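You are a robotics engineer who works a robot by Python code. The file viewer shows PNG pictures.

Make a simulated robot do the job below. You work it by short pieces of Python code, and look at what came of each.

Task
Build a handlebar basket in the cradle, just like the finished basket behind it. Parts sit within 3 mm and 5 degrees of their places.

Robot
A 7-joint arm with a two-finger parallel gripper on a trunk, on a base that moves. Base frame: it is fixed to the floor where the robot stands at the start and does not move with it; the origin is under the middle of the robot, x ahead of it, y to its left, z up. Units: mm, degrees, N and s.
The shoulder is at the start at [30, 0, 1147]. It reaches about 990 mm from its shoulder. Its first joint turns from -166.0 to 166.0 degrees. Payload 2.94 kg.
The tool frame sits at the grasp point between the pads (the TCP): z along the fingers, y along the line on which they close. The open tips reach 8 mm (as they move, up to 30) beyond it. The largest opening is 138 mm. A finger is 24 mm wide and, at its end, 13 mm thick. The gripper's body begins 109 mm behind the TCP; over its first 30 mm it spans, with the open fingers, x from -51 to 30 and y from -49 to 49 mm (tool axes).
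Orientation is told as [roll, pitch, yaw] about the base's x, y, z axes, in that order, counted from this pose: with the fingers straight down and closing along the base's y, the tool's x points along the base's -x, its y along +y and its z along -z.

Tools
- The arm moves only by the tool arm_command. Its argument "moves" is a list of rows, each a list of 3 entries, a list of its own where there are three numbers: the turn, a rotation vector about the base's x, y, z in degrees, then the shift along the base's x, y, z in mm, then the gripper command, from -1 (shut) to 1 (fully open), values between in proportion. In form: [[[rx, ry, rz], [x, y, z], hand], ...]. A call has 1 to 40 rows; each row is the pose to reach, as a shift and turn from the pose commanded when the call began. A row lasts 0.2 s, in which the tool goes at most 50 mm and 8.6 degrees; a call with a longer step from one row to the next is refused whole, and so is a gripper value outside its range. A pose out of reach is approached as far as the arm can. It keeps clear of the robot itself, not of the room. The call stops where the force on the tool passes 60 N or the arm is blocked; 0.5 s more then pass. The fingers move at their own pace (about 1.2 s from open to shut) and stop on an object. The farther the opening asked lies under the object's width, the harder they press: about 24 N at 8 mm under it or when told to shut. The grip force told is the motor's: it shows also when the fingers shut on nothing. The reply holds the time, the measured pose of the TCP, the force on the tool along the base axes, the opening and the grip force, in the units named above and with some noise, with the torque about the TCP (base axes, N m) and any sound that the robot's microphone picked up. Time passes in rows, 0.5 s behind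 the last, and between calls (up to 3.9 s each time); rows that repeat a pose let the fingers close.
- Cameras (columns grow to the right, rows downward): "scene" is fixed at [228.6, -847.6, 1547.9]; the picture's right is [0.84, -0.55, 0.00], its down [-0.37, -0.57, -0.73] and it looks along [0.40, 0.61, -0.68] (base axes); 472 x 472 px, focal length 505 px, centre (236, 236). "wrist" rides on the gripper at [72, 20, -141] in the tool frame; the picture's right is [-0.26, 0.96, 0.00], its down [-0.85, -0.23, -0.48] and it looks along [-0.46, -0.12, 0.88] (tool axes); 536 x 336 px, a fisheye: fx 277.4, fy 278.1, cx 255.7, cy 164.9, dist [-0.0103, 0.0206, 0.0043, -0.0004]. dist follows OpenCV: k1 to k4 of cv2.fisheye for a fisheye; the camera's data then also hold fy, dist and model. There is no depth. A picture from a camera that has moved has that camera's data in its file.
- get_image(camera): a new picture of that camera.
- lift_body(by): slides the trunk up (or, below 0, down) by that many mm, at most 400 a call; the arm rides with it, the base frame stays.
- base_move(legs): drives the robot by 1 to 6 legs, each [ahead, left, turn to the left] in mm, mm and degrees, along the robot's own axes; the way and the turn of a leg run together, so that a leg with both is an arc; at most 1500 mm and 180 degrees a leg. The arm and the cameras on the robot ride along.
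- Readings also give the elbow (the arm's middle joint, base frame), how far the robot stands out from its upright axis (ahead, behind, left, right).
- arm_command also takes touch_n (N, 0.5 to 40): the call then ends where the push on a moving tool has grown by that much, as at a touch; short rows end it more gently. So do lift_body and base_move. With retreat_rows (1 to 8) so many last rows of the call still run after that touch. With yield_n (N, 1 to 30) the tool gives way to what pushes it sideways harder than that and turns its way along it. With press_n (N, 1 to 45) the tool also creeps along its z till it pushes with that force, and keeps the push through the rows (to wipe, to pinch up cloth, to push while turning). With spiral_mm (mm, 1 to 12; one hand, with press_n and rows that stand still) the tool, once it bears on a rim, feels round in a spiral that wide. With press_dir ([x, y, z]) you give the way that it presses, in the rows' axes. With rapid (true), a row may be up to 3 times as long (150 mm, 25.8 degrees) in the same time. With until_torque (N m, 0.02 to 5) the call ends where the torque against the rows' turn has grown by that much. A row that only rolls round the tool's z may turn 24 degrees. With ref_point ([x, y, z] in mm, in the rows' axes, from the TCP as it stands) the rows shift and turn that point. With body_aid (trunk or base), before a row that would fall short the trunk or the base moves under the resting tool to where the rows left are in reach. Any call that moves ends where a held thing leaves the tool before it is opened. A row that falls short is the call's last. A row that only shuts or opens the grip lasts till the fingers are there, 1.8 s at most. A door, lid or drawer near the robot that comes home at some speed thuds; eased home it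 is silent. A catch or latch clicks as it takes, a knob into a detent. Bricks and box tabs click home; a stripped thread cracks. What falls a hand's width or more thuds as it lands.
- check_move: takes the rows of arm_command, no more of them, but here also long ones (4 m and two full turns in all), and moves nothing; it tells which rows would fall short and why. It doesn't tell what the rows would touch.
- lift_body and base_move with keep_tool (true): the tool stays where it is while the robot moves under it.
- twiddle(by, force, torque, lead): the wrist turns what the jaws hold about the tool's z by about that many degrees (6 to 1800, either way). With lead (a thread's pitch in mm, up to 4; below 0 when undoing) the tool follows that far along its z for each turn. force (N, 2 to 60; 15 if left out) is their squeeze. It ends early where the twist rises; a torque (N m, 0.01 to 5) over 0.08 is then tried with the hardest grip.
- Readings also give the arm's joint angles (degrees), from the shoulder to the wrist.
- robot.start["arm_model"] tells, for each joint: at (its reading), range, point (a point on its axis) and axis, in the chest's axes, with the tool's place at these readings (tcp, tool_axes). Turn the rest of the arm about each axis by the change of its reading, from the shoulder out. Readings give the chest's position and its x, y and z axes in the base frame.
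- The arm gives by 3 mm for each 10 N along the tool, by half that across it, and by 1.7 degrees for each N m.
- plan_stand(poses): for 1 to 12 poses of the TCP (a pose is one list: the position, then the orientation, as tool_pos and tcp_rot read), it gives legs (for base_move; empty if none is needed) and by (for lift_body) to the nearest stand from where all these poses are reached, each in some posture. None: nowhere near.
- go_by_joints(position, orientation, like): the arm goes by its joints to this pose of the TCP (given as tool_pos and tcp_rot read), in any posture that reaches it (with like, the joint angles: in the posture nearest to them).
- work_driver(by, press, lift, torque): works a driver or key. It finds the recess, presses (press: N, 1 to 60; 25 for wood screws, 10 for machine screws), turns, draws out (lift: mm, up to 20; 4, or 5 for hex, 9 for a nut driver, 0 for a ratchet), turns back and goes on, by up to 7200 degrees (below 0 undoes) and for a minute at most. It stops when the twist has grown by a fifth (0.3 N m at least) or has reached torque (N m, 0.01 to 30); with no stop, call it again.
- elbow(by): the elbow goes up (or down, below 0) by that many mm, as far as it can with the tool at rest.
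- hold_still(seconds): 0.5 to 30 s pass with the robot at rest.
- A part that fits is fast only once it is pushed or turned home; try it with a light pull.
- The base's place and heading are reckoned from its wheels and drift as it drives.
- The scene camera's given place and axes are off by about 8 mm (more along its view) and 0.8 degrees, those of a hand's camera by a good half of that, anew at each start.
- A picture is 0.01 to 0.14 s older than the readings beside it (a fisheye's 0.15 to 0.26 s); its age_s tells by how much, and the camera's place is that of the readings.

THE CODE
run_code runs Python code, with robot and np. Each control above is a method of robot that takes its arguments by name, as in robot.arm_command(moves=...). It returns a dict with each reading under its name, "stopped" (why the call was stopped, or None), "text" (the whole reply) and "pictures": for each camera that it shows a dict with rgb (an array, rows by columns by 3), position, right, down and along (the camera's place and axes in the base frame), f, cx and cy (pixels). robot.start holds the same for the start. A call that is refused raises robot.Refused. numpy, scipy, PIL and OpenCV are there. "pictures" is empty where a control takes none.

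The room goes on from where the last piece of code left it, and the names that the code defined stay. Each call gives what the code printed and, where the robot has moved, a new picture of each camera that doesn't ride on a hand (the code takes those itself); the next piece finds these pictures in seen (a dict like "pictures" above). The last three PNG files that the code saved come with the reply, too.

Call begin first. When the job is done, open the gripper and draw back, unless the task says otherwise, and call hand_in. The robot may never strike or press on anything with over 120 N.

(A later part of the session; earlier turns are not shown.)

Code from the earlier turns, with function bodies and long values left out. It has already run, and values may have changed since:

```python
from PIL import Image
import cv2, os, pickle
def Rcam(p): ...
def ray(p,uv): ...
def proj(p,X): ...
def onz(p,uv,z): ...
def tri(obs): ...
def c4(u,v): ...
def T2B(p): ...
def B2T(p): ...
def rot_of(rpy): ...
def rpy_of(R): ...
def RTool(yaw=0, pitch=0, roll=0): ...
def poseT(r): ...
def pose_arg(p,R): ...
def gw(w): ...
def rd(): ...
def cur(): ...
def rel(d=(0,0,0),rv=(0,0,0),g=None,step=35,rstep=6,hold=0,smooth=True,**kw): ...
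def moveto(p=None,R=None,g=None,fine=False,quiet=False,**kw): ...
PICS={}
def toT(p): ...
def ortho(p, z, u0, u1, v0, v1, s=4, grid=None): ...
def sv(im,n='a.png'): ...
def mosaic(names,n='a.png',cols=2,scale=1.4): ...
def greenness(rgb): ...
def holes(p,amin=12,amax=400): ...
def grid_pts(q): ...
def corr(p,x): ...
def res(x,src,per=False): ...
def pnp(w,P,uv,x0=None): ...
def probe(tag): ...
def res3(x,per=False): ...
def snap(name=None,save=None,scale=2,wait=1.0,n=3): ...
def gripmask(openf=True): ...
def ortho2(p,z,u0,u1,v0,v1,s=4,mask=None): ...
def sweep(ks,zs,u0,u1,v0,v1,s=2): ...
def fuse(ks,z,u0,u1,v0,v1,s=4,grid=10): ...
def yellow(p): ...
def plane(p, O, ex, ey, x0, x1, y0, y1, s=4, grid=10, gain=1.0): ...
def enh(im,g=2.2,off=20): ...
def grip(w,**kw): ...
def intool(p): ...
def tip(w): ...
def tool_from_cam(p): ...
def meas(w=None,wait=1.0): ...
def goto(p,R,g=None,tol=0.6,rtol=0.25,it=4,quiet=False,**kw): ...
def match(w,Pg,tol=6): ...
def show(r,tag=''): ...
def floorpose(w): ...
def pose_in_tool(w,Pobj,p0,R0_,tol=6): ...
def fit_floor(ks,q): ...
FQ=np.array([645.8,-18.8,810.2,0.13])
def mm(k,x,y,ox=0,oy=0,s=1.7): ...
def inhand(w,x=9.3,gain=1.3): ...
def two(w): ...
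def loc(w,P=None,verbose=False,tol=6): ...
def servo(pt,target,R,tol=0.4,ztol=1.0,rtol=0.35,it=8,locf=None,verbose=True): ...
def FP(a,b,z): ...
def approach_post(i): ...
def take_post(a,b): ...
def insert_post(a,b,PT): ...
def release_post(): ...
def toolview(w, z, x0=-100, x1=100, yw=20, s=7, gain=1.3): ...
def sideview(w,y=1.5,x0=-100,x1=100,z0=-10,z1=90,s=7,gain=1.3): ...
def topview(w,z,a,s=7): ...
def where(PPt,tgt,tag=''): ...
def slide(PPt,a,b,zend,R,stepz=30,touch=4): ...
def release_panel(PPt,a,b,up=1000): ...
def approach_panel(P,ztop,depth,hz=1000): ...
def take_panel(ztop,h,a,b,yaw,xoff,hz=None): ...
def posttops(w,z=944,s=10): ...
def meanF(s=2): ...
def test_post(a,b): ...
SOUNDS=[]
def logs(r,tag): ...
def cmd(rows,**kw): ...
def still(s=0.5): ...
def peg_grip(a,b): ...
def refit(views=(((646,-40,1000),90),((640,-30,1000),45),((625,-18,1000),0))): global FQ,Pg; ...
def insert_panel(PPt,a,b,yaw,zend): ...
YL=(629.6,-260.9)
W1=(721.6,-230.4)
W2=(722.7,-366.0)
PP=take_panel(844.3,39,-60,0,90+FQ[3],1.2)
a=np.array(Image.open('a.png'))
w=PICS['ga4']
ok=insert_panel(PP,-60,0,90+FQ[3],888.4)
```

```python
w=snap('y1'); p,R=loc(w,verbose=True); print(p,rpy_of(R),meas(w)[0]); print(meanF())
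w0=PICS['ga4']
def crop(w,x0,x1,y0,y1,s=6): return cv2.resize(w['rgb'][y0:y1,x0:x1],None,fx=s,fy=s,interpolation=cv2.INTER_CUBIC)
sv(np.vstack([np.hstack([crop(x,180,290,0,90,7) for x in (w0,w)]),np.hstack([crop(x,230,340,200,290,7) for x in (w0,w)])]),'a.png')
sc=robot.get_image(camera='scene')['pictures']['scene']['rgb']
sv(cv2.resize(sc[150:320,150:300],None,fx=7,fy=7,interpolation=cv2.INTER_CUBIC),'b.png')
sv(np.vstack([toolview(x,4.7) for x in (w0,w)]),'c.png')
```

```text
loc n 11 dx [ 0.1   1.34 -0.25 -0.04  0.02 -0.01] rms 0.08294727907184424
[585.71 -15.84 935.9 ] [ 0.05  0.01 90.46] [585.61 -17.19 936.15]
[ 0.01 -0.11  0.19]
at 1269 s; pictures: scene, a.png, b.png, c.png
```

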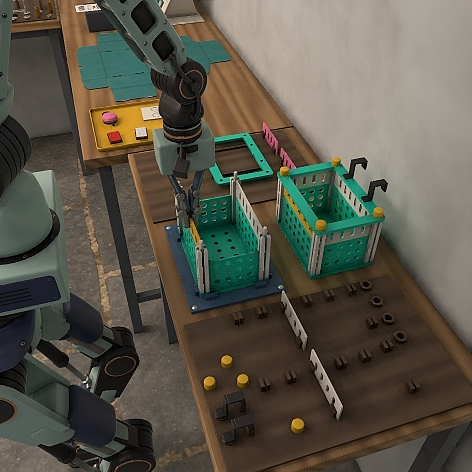

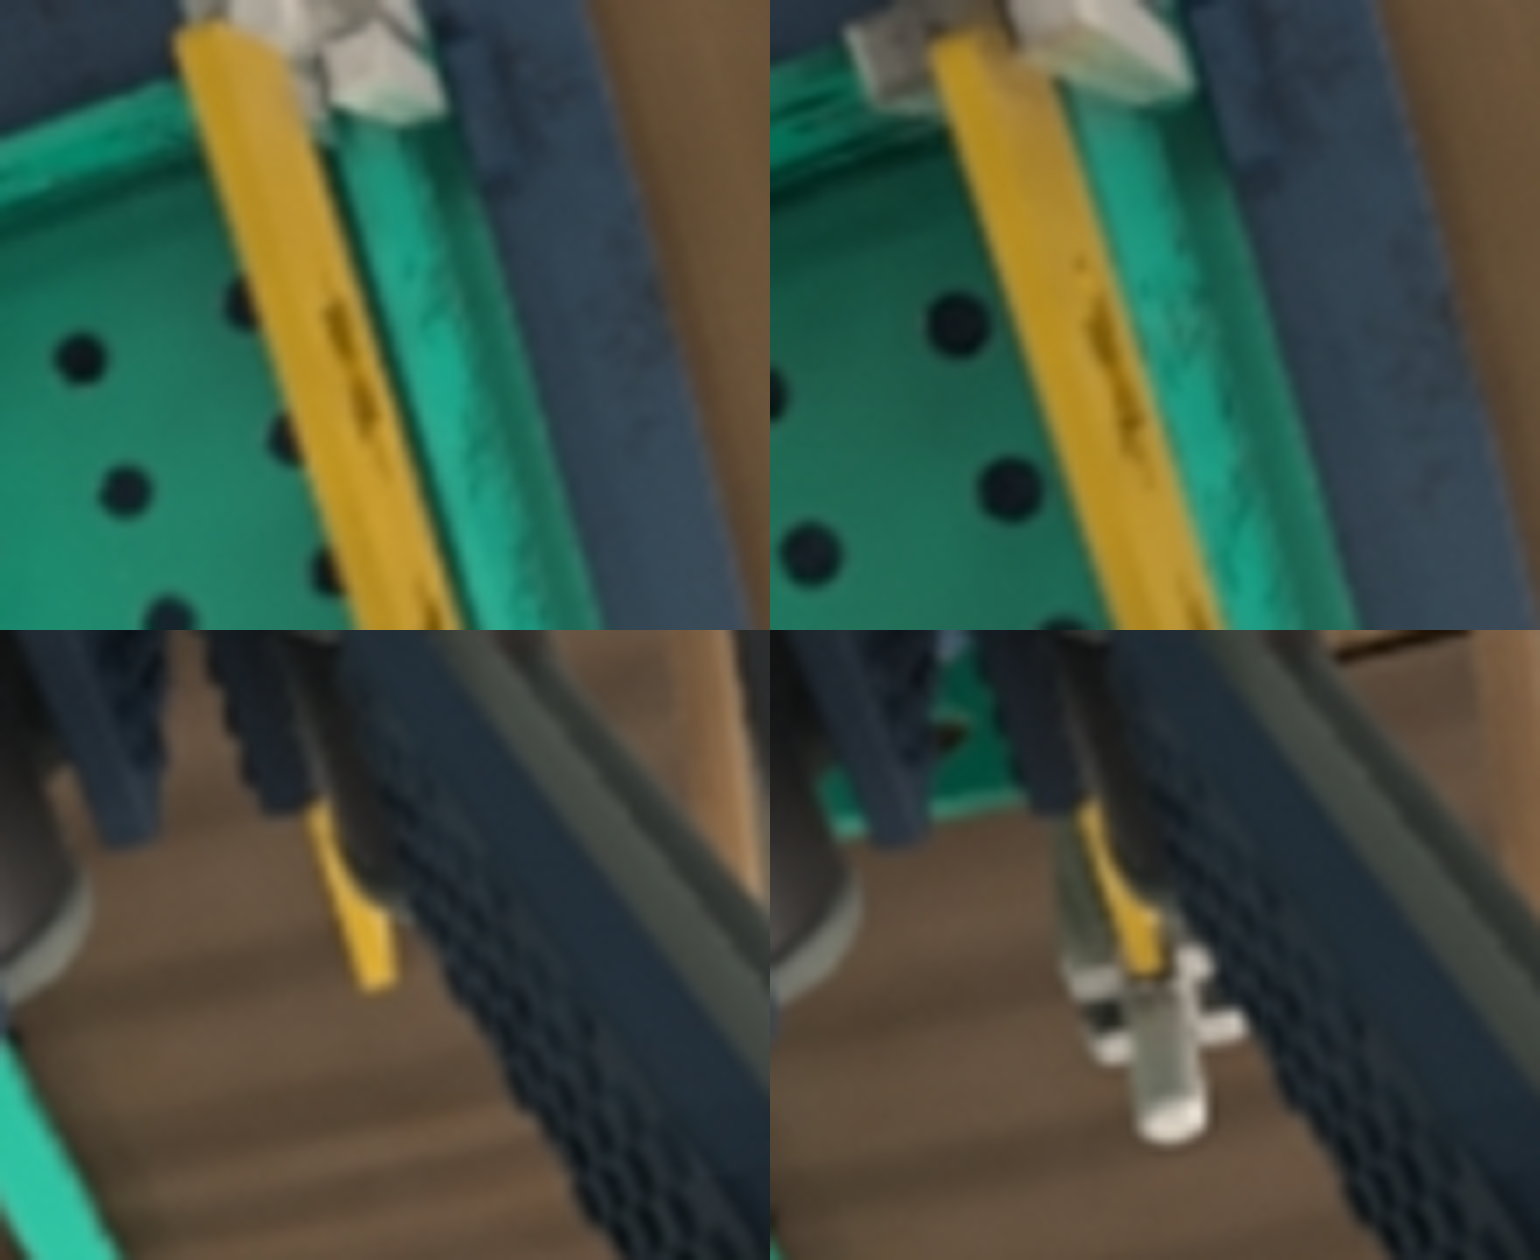

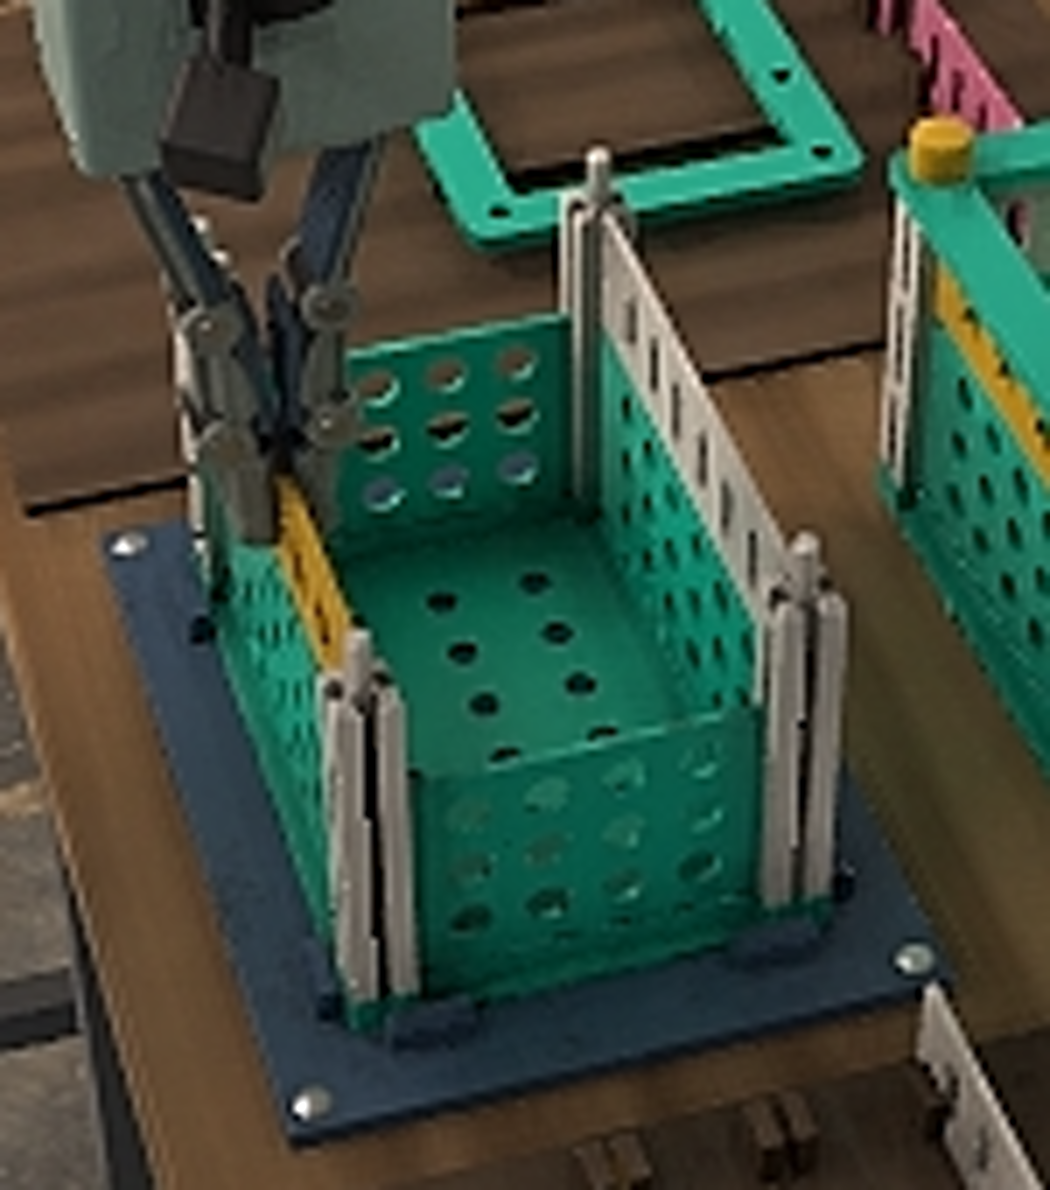

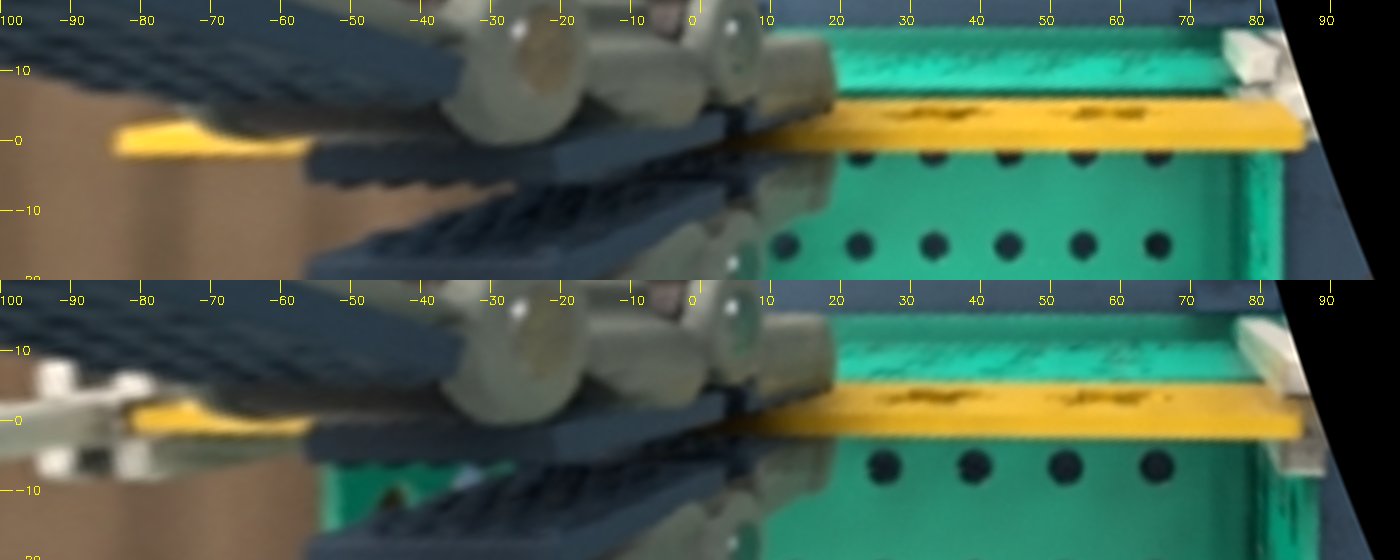

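```python
r=rel((0,-0.8,-8),step=0.8,smooth=False,touch_n=7); show(r)
w=snap('y2'); p,R=loc(w,verbose=True); print(p+R@PP-FP(-60,0,0),rpy_of(R))
sv(np.vstack([toolview(x,4.7) for x in (w0,w)]),'c.png')
r=grip(22); r=rel((0,0,70),step=15)
moveto((670,-18,1000),RTool(0),g=1,quiet=True); w=snap('y3','b.png'); loc(w,verbose=True)
sv(plane(w['loc'],FP(60-1.5,0,0),(0,-1,0),(0,0,1),-110,110,810,960,5),'a.png')
```

```text
t 1271.8 p [586.2 -17.2 931.9] rpy [ 0.1 -0.2 90.5] F [ 0.8 -1.1  0.3] M [ 0.14 -0.02 -0.04] w 2.7 gf 21.0 | STOP: stopped in row 11: the force on the tool changed by as much as was asked; the commanded pose now lies on the r | 
loc n 13 dx [-0.22  0.71 -0.56 -0.07  0.02 -0.04] rms 0.056010059332063634
[  0.02   0.01 887.16] [ 0.08 -0.05 90.46]
loc n 18 dx [ 0.41 -0.15  0.45  0.02  0.04 -0.01] rms 0.08860188833182785
at 1281 s; pictures: scene, c.png, b.png, a.png
```

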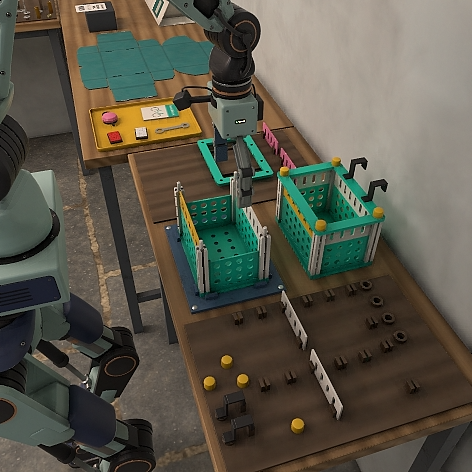

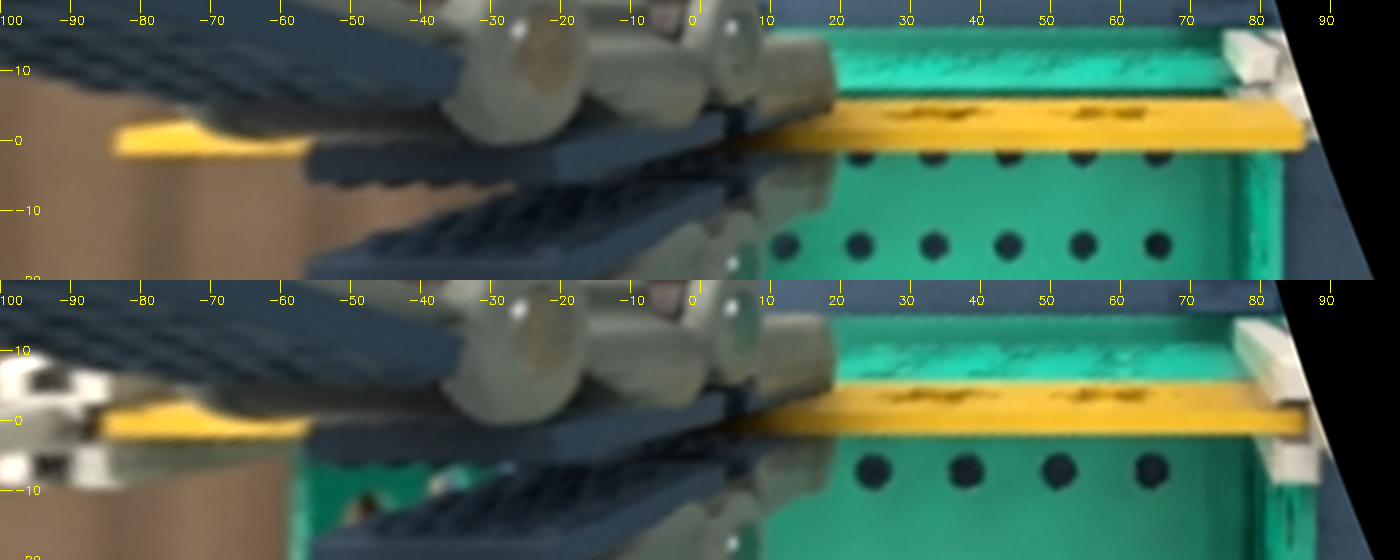

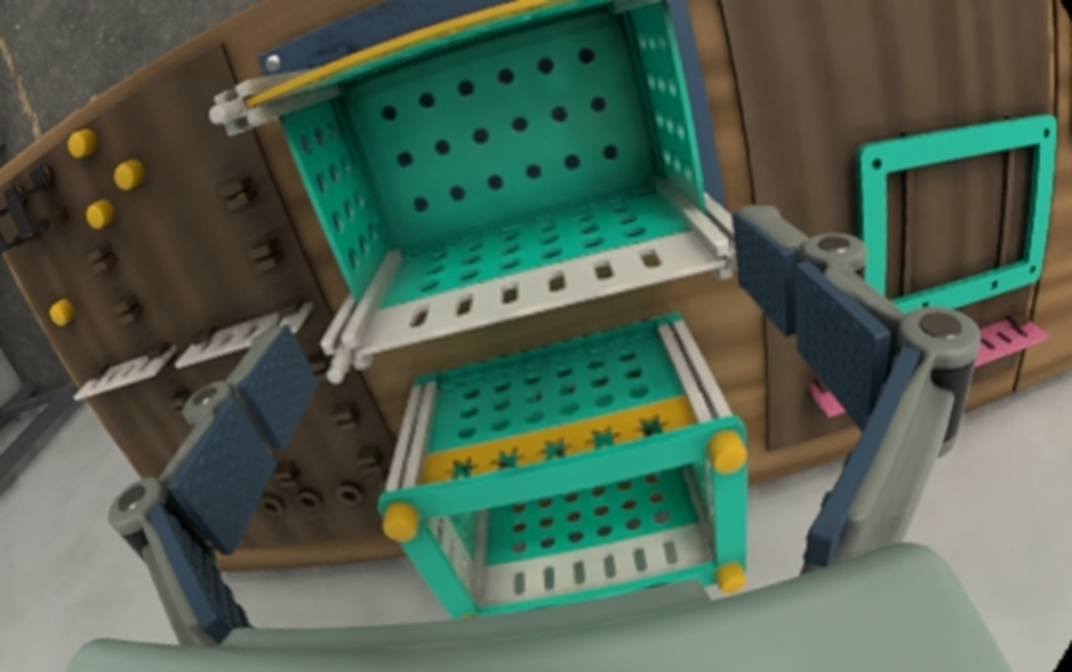

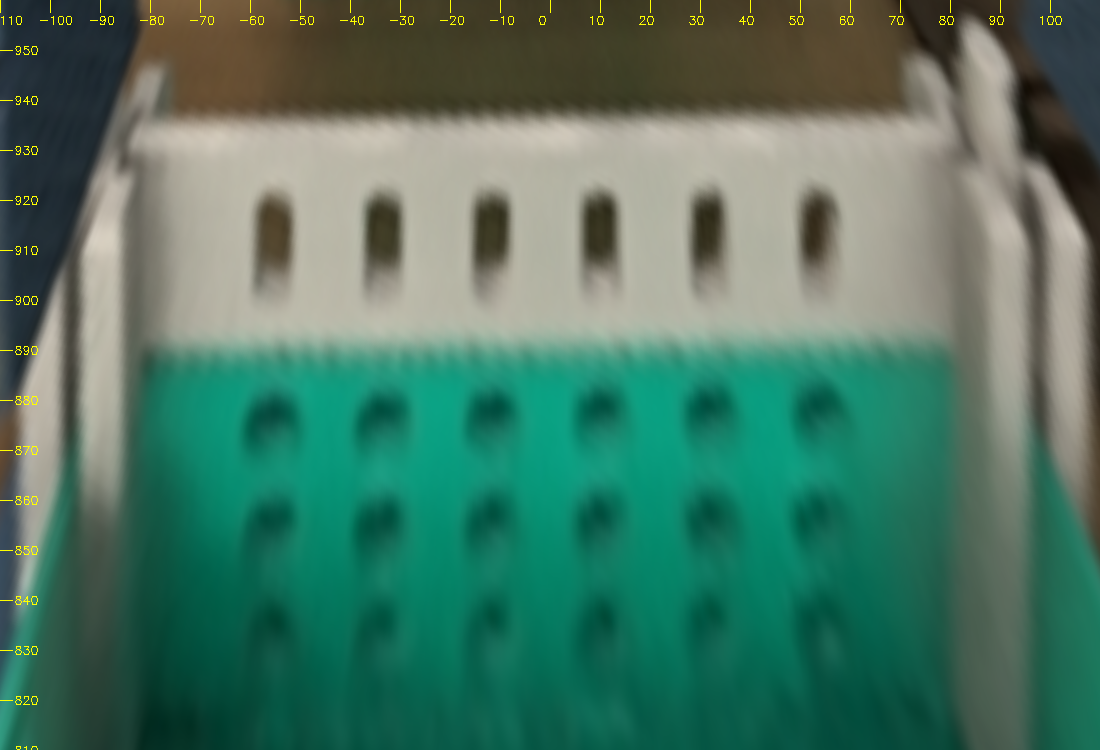

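```python
moveto((680,-180,1005),RTool(60),g=gw(22),quiet=True)
approach_panel(W1,844.3,21)
```

```text
goto [ 721.6 -230.4  889.3] err [ 0.62  0.02 -1.16] [0.18 0.03 0.35] it 2
 t 1294.8 p [ 721.7 -229.6  850.6] rpy [-0.   0.1 90.1] F [ 0.5 -0.5 -0.6] M [-0.01 -0.01  0.01] w 22.0 gf 0.1  | 
goto [ 721.6 -230.4  850.9] err [-0.46 -0.87 -0.93] [-0.01  0.02  0.14] it 4
[ 722.06 -229.53  851.83] [-0.02 -0.01 90.26]
at 1303 s; pictures: scene, b.png, a.png
```

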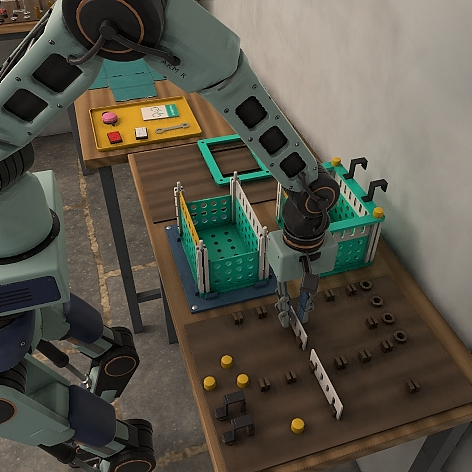

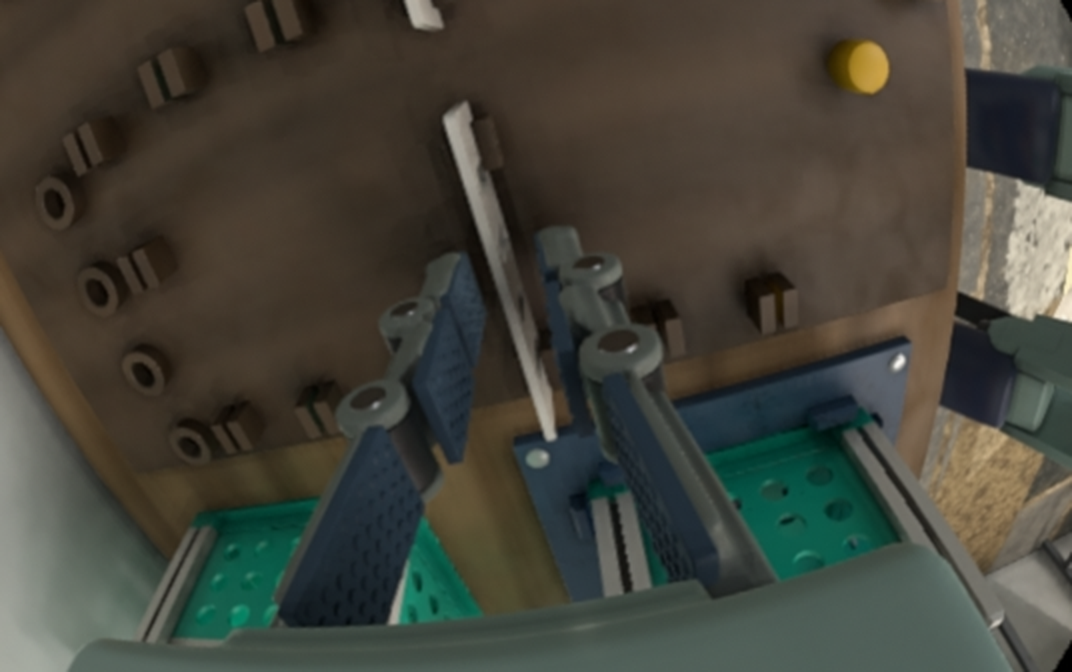

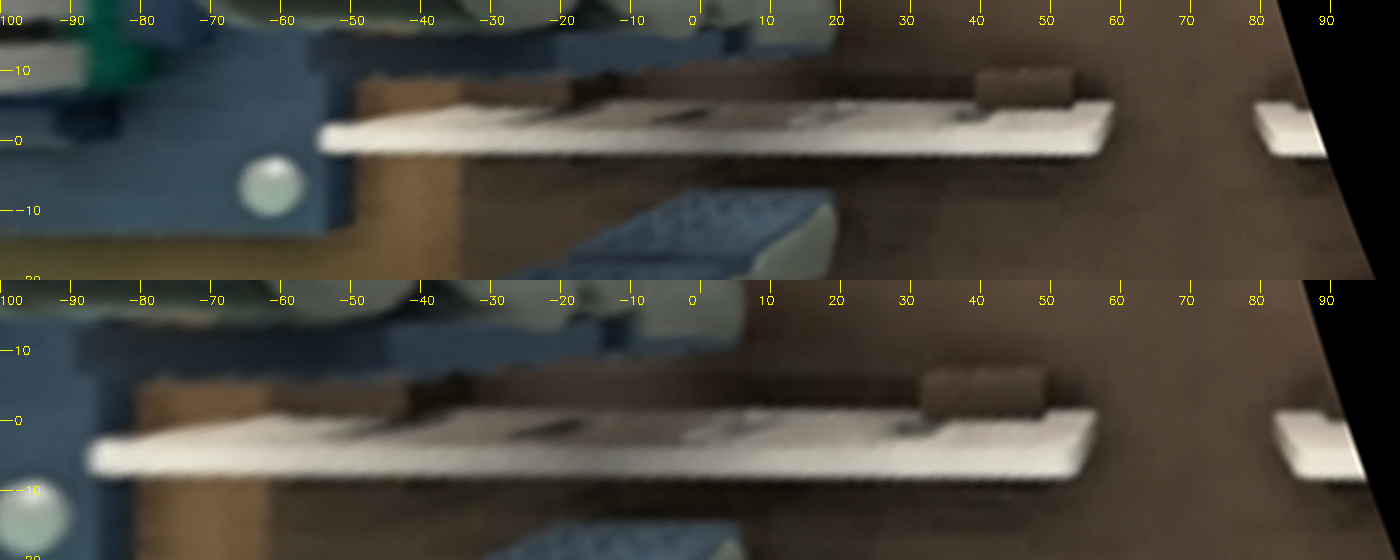

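```python
PP=take_panel(844.3,38.5,0,90,FQ[3],1.2)
a=np.array(Image.open('a.png')); w=PICS['ga4']; loc(w)
sv(np.vstack([a,cv2.resize(posttops(w,946),(1400,350))]),'a.png')
```

```text
t 1305.4 p [ 722.6 -229.2  851.8] rpy [ 0.   0.  90.3] F [-0.8 -0.2  0.3] M [-0.01  0.02  0.02] w 3.0 gf 21.1  | meanF [ 0.  -0.2  0.1]
grasp [ 722.06 -229.53  851.78] [-0.02 -0.01 90.26]
 t 1309.2 p [ 723.3 -229.4  876.6] rpy [ 0.   0.  90.3] F [-1.3  0.7 -1. ] M [-0.01  0.01 -0.01] w 3.0 gf 20.3  | 
 servo 0 e [  1.3   -0.11 -19.53] er [-0.06 -0.02 -0.16]
 servo 5 e [-0.9  -0.28  0.67] er [-0.06 -0.13  0.34]
loc n 15 dx [ 0.61  0.13 -0.14 -0.    0.01  0.09] rms 0.0635757272289942
[  0.88   0.3  949.37] [0.06 0.13 0.11] [5.3, 14.8, 28.6, 122.3, -9.9, 45.1, 29.4]
every row is in reach
at 1330 s; pictures: scene, b.png, a.png
```

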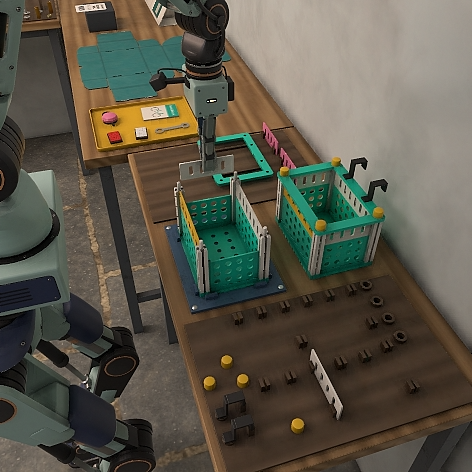

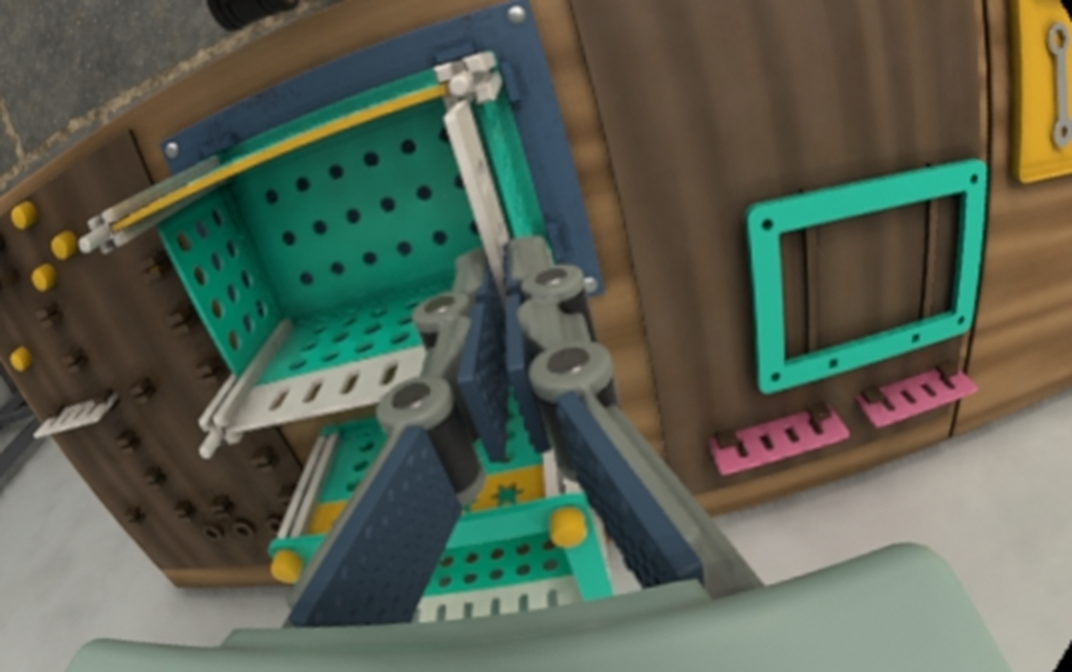

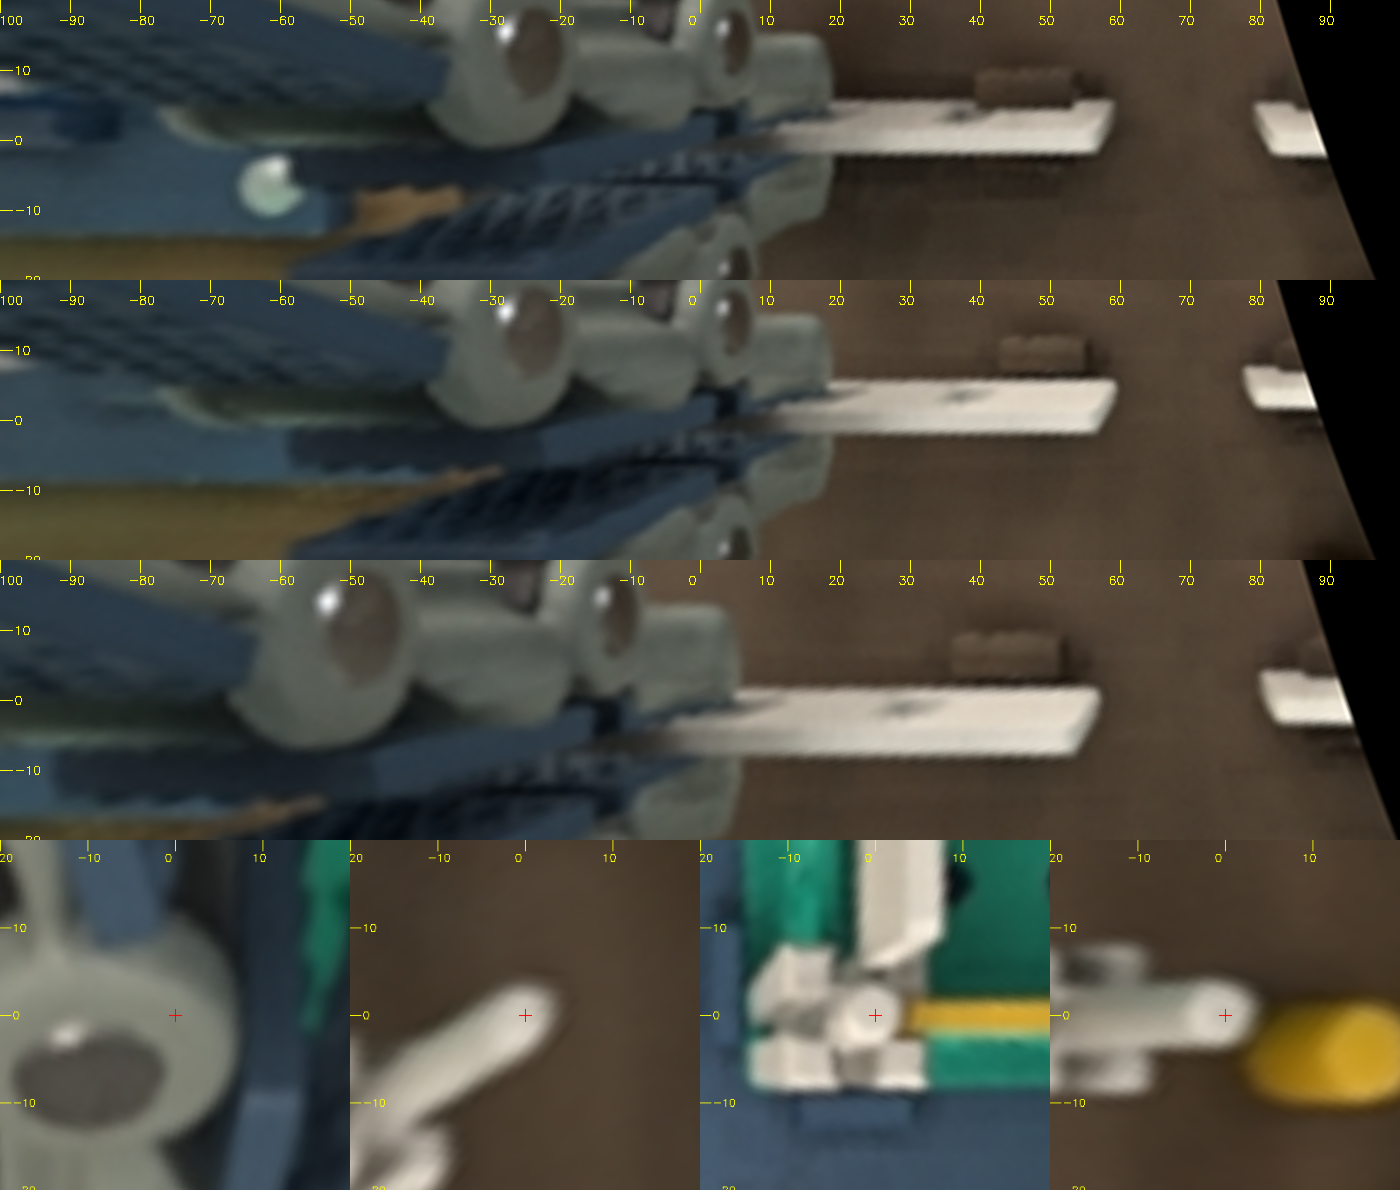

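```python
PP[0]=1.4
w=servo(PP,FP(0,90,950),RTool(FQ[3]),it=8,rtol=0.35,tol=0.4)
ok=insert_panel(PP,0,90,FQ[3],888.7); print(ok)
if ok:
    release_panel(PP,0,90,1010)
    moveto((680,-180,1010),RTool(60),quiet=True)
    approach_panel(W2,844.3,21)
```

```text
servo 0 e [-0.72 -0.31  0.64] er [-0.06 -0.13  0.34]
 servo 1 e [-0.03  0.17  0.23] er [-0.07 -0.08 -0.14]
 t 1335.6 p [646.8  72.9 978.2] rpy [0.  0.1 0.6] F [ 0.1 -0.2 -0.1] M [ 0.01 -0.01 -0.01] w 3.0 gf 20.3  | 
 at [ -0.28  -0.37 932.05] rpy [ 0.06 -0.01  0.66]
 servo 0 e [ 0.29  0.35 -2.09] er [-0.06  0.01 -0.22]
 servo 1 e [ 0.06  0.26 -0.98] er [-0.01 -0.08 -0.18]
 t 1340.9 p [647.2  72.2 972.6] rpy [0.  0.1 0.6] F [ 0.2 -0.6 -0.5] M [-0.02 -0.01  0.  ] w 3.0 gf 20.8  | 
 at [ -1.09   0.   926.25] rpy [0.   0.02 0.69]
 t 1343.7 p [647.2  72.4 968.8] rpy [0.  0.1 0.6] F [-0.2  0.7 -0.5] M [-0.02  0.    0.01] w 3.0 gf 20.8  | 
 at [  0.34   0.49 922.79] rpy [0.   0.09 0.63]
 t 1346.7 p [646.7  71.9 963.1] rpy [0.  0.1 0.6] F [ 1.4 -0.4 -0.1] M [-0.02  0.    0.01] w 3.0 gf 20.9  | 
 at [ -0.57  -0.22 917.61] rpy [0.03 0.09 0.67]
  at [ -0.57  -0.23 917.6 ] [0.03 0.09 0.67]
 t 1352.4 p [646.5  71.6 934.3] rpy [0.  0.1 0.6] F [-0.5 -1.  -0.4] M [-0.01 -0.02  0.02] w 3.0 gf 20.8 | STOP: stopped in row 16: the force on the tool changed by as much as was asked; the commanded pose now lies on the r | 
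  end [  0.45   0.19 888.88] [0.03 0.07 0.58]
True
 t 1354.9 p [646.2  71.1 934.3] rpy [0.  0.1 0.6] F [ 0.5 -0.4  0.2] M [0.03 0.01 0.04] w 3.0 gf 21.4 | STOP: stopped in row 5: the force on the tool changed by as much as was asked; the commanded pose now lies on the ro | 
  pressed [  0.18  -0.3  888.57]
 t 1358.5 p [ 646.1   70.7 1009.9] rpy [0.  0.  0.3] F [-0.5 -0.5  0.1] M [ 0.04  0.02 -0.01] w 22.1 gf 0.1  | 
goto [ 722.7 -366.   889.3] err [ 1.01  0.87 -0.18] [-0.02 -0.28 -0.01] it 2
 t 1372.6 p [ 722.3 -365.5  850.6] rpy [ 0.4 -0.1 90.4] F [ 0.6 -0.   0. ] M [0.02 0.02 0.01] w 22.1 gf 0.1  | 
goto [ 722.7 -366.   850.9] err [ 0.18  0.38 -0.31] [ 0.11  0.05 -0.11] it 1
[ 722.47 -366.4   851.21] [-0.05  0.11 90.51]
at 1377 s; pictures: scene, b.png, a.png
```

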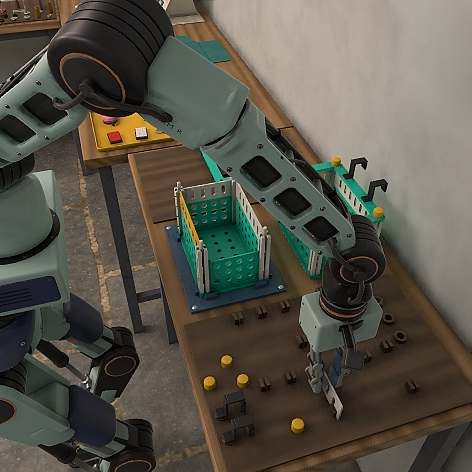

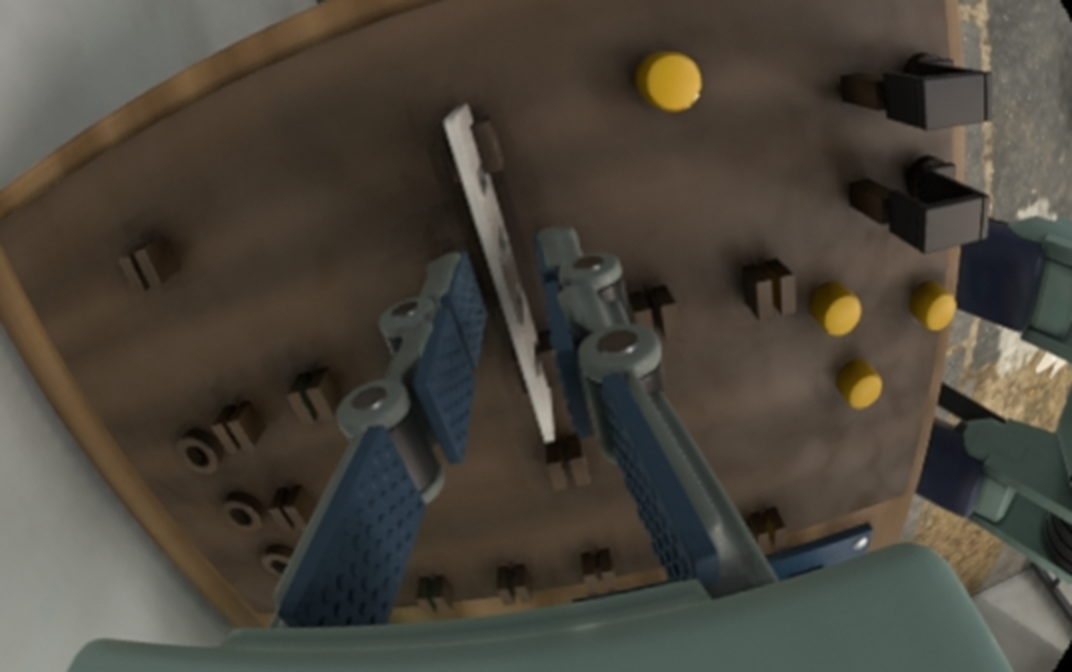

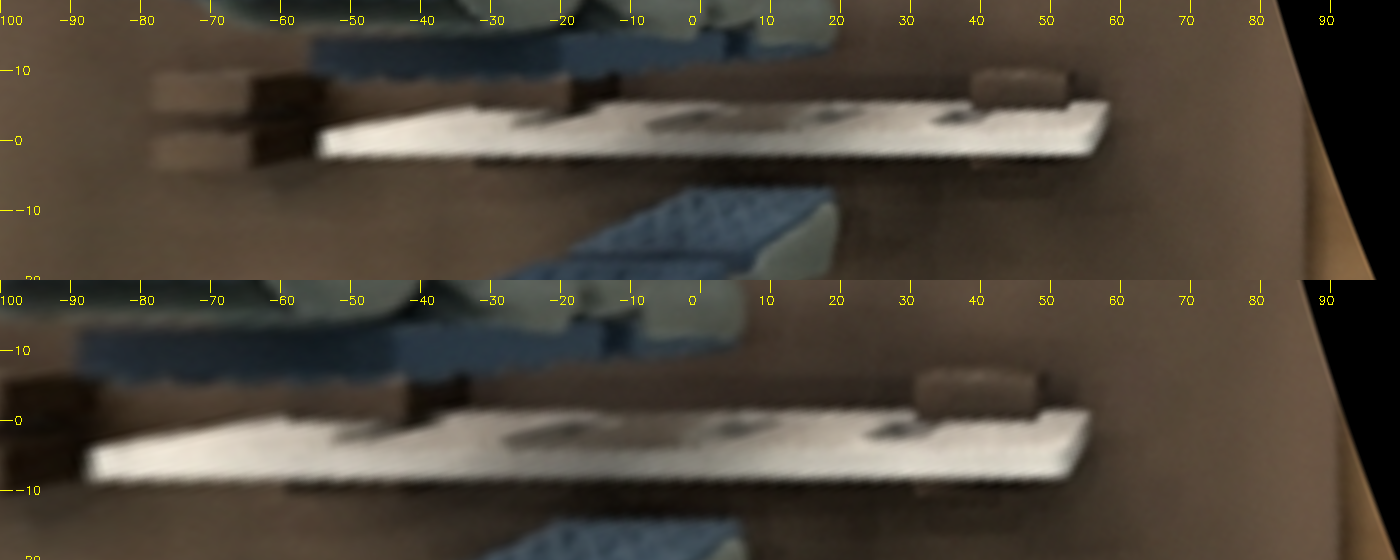

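```python
PP=take_panel(844.3,38.5,0,-90,FQ[3],0.5)
a=np.array(Image.open('a.png')); w=PICS['ga4']; loc(w)
sv(np.vstack([a,cv2.resize(posttops(w,946),(1400,350))]),'a.png')
```

```text
t 1378.6 p [ 722.7 -366.2  851. ] rpy [-0.2 -0.3 90.5] F [ 0.1  0.3 -0.4] M [-0.01  0.01 -0.01] w 2.4 gf 21.6  | meanF [ 0.4 -0.1 -0.3]
grasp [ 723.06 -366.36  851.6 ] [-0.23 -0.23 90.51]
 t 1382.2 p [ 723.7 -365.4  876.2] rpy [-0.2 -0.2 90.5] F [-0.9  0.5  0.9] M [-0.    0.01  0.  ] w 2.4 gf 21.1  | 
 servo 0 e [ -0.28  -1.04 -16.03] er [ 0.03  0.07 -0.01]
 servo 2 e [-0.11 -0.18  0.21] er [0.03 0.03 0.  ]
loc n 18 dx [ 0.03  1.56 -0.72 -0.09  0.02  0.15] rms 0.07024866285736169
[  0.09   0.18 949.77] [-0.03 -0.03  0.44] [24.3, 10.7, 18.2, 126.2, -4.7, 43.7, -3.3]
every row is in reach
at 1397 s; pictures: scene, b.png, a.png
```

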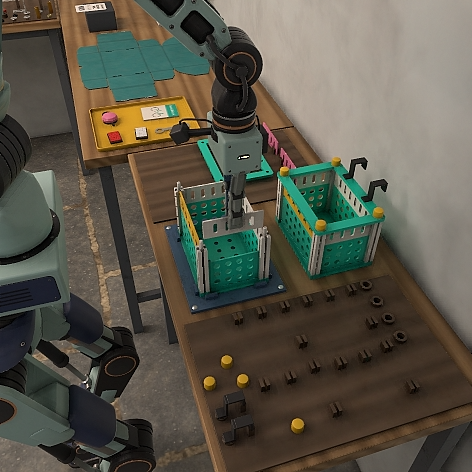

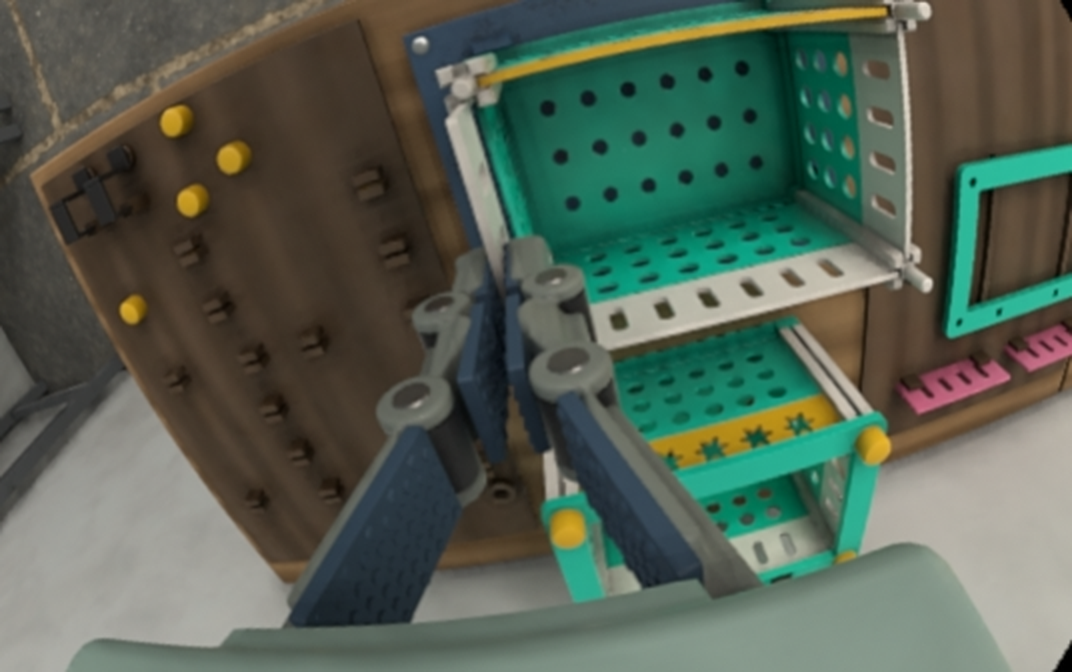

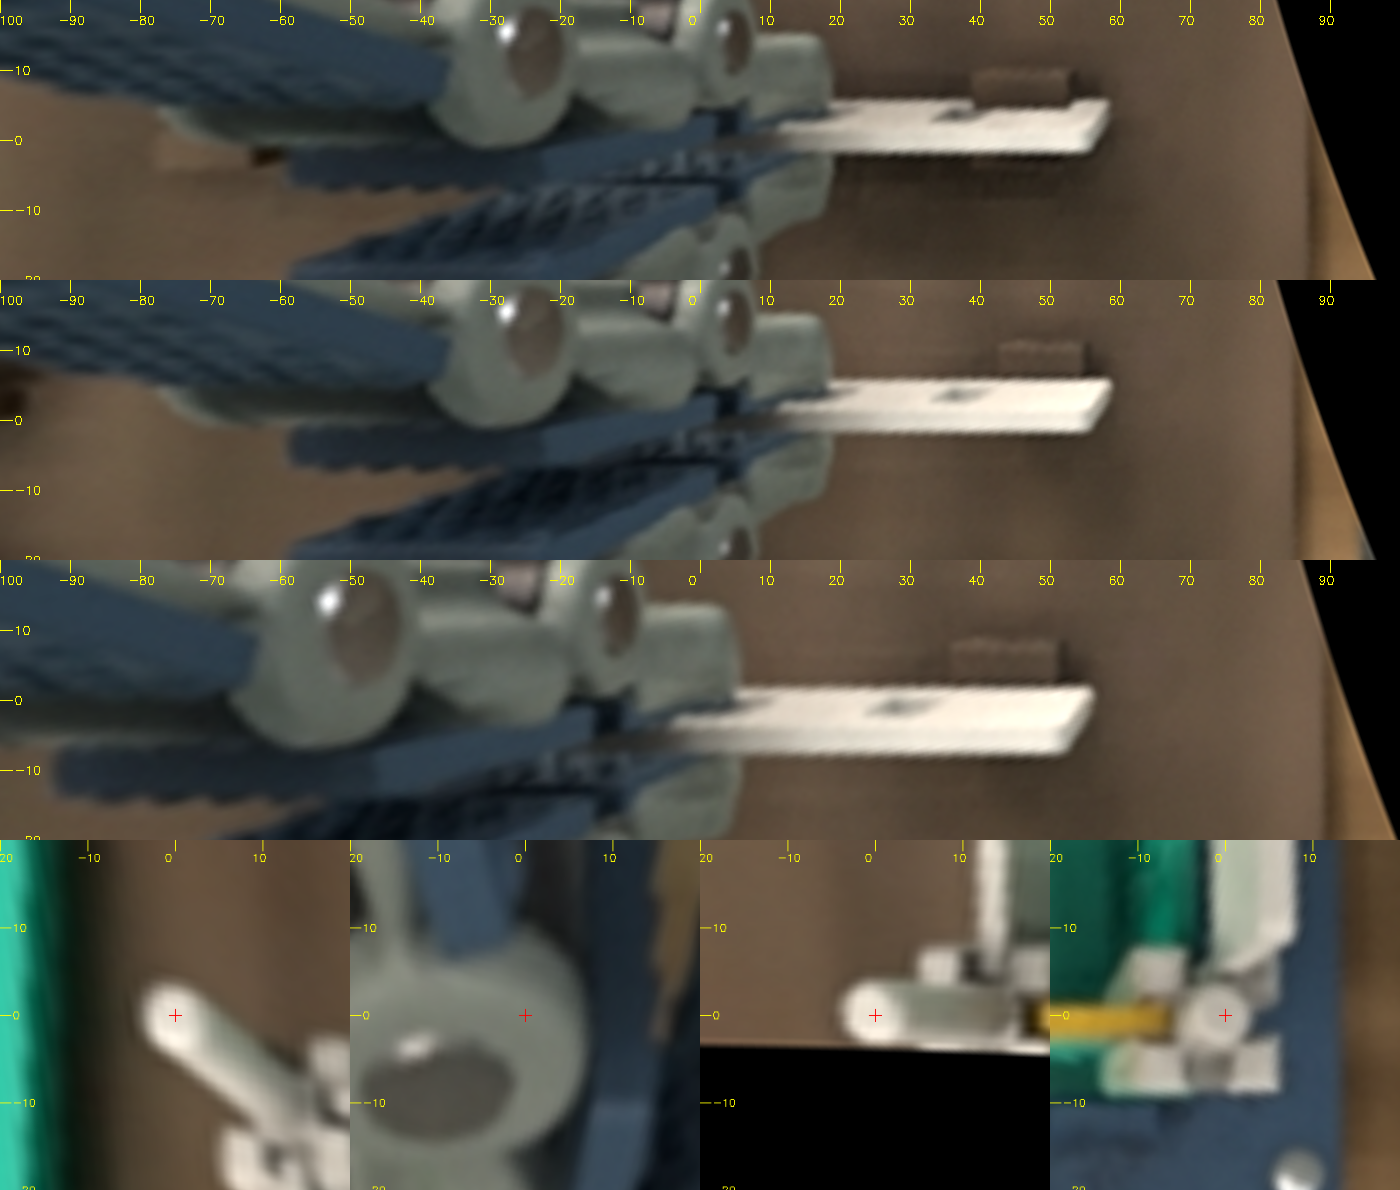

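```python
ok=insert_panel(PP,0,-90,FQ[3],888.7); print(ok)
if ok:
    release_panel(PP,0,-90,1000)
    refit()
    mosaic(['rf0','rf2'],'b.png',scale=1.7)
print(SOUNDS)
```

```text
t 1399.8 p [ 648.3 -108.2  978.6] rpy [0.  0.  0.3] F [0.6 0.7 0.5] M [-0.03 -0.03 -0.02] w 2.4 gf 21.2  | 
 at [  0.3    0.46 932.67] rpy [-0.09 -0.08  0.46]
 servo 0 e [-0.31 -0.41 -2.58] er [ 0.06  0.06 -0.01]
 servo 6 e [-0.12  0.01  0.4 ] er [0.02 0.08 0.01]
 t 1412.5 p [ 648.2 -107.4  971. ] rpy [ 0.  -0.1  0.3] F [-0.2  0.3 -0.7] M [0.01 0.   0.01] w 2.4 gf 21.1  | 
 at [  0.32  -0.01 925.3 ] rpy [-0.03 -0.11  0.42]
 t 1415.4 p [ 647.5 -108.4  967.3] rpy [ 0.  -0.1  0.3] F [ 0.2 -0.   0.1] M [-0.02  0.03  0.02] w 2.4 gf 21.1  | 
 at [  0.44   0.07 921.12] rpy [-0.07 -0.05  0.46]
 t 1418.3 p [ 648.5 -107.6  960.6] rpy [ 0.  -0.1  0.3] F [0.1 0.3 0.1] M [ 0.03 -0.03  0.  ] w 2.4 gf 20.9  | 
 at [  0.61   0.06 915.51] rpy [-0.06 -0.04  0.4 ]
  at [  0.66   0.04 915.57] [-0.06 -0.05  0.42]
 t 1424.0 p [ 645.8 -108.8  936.9] rpy [ 0.  -0.2  0.3] F [-0.4 -0.1  0.6] M [ 0.   -0.07  0.  ] w 2.4 gf 21.1 | STOP: stopped in row 16: the force on the tool changed by as much as was asked; the commanded pose now lies on the r | 
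  end [ -0.7   -0.68 890.09] [-0.09 -0.15  0.41]
True
 t 1426.5 p [ 645.9 -108.8  936.8] rpy [ 0.  -0.2  0.3] F [0.3 1.2 1.4] M [ 0.01 -0.06 -0.04] w 2.4 gf 20.2 | STOP: stopped in row 5: the force on the tool changed by as much as was asked; the commanded pose now lies on the ro | 
  pressed [ -0.57  -0.7  889.92]
 t 1429.9 p [ 646.2 -109.  1001. ] rpy [ 0.  -0.2  0.3] F [ 0.3 -0.1 -0.4] M [-0.02  0.03  0.  ] w 22.0 gf 0.0  | 
17 [645.79 -18.79   0.39] 0.07946193948497352
16 [645.82 -18.43   0.45] 0.0857044793139769
15 [645.95 -18.62   0.37] 0.0924798639755796
[645.85 -18.61 810.2    0.41]
[(832.7, 'move', 'heard: pop'), (860.7, 'move', 'heard: pop'), (885.0, 'move', 'heard: pop'), (904.2, 'move', 'heard: snap'), (920.9, 'move', 'heard: snap'), (946.3, 'move', 'heard: snap'), (1011.8, 'move', 'heard: pop, pop'), (1112.0, 'move', 'heard: pop, pop')]
at 1443 s; pictures: scene, b.png
```

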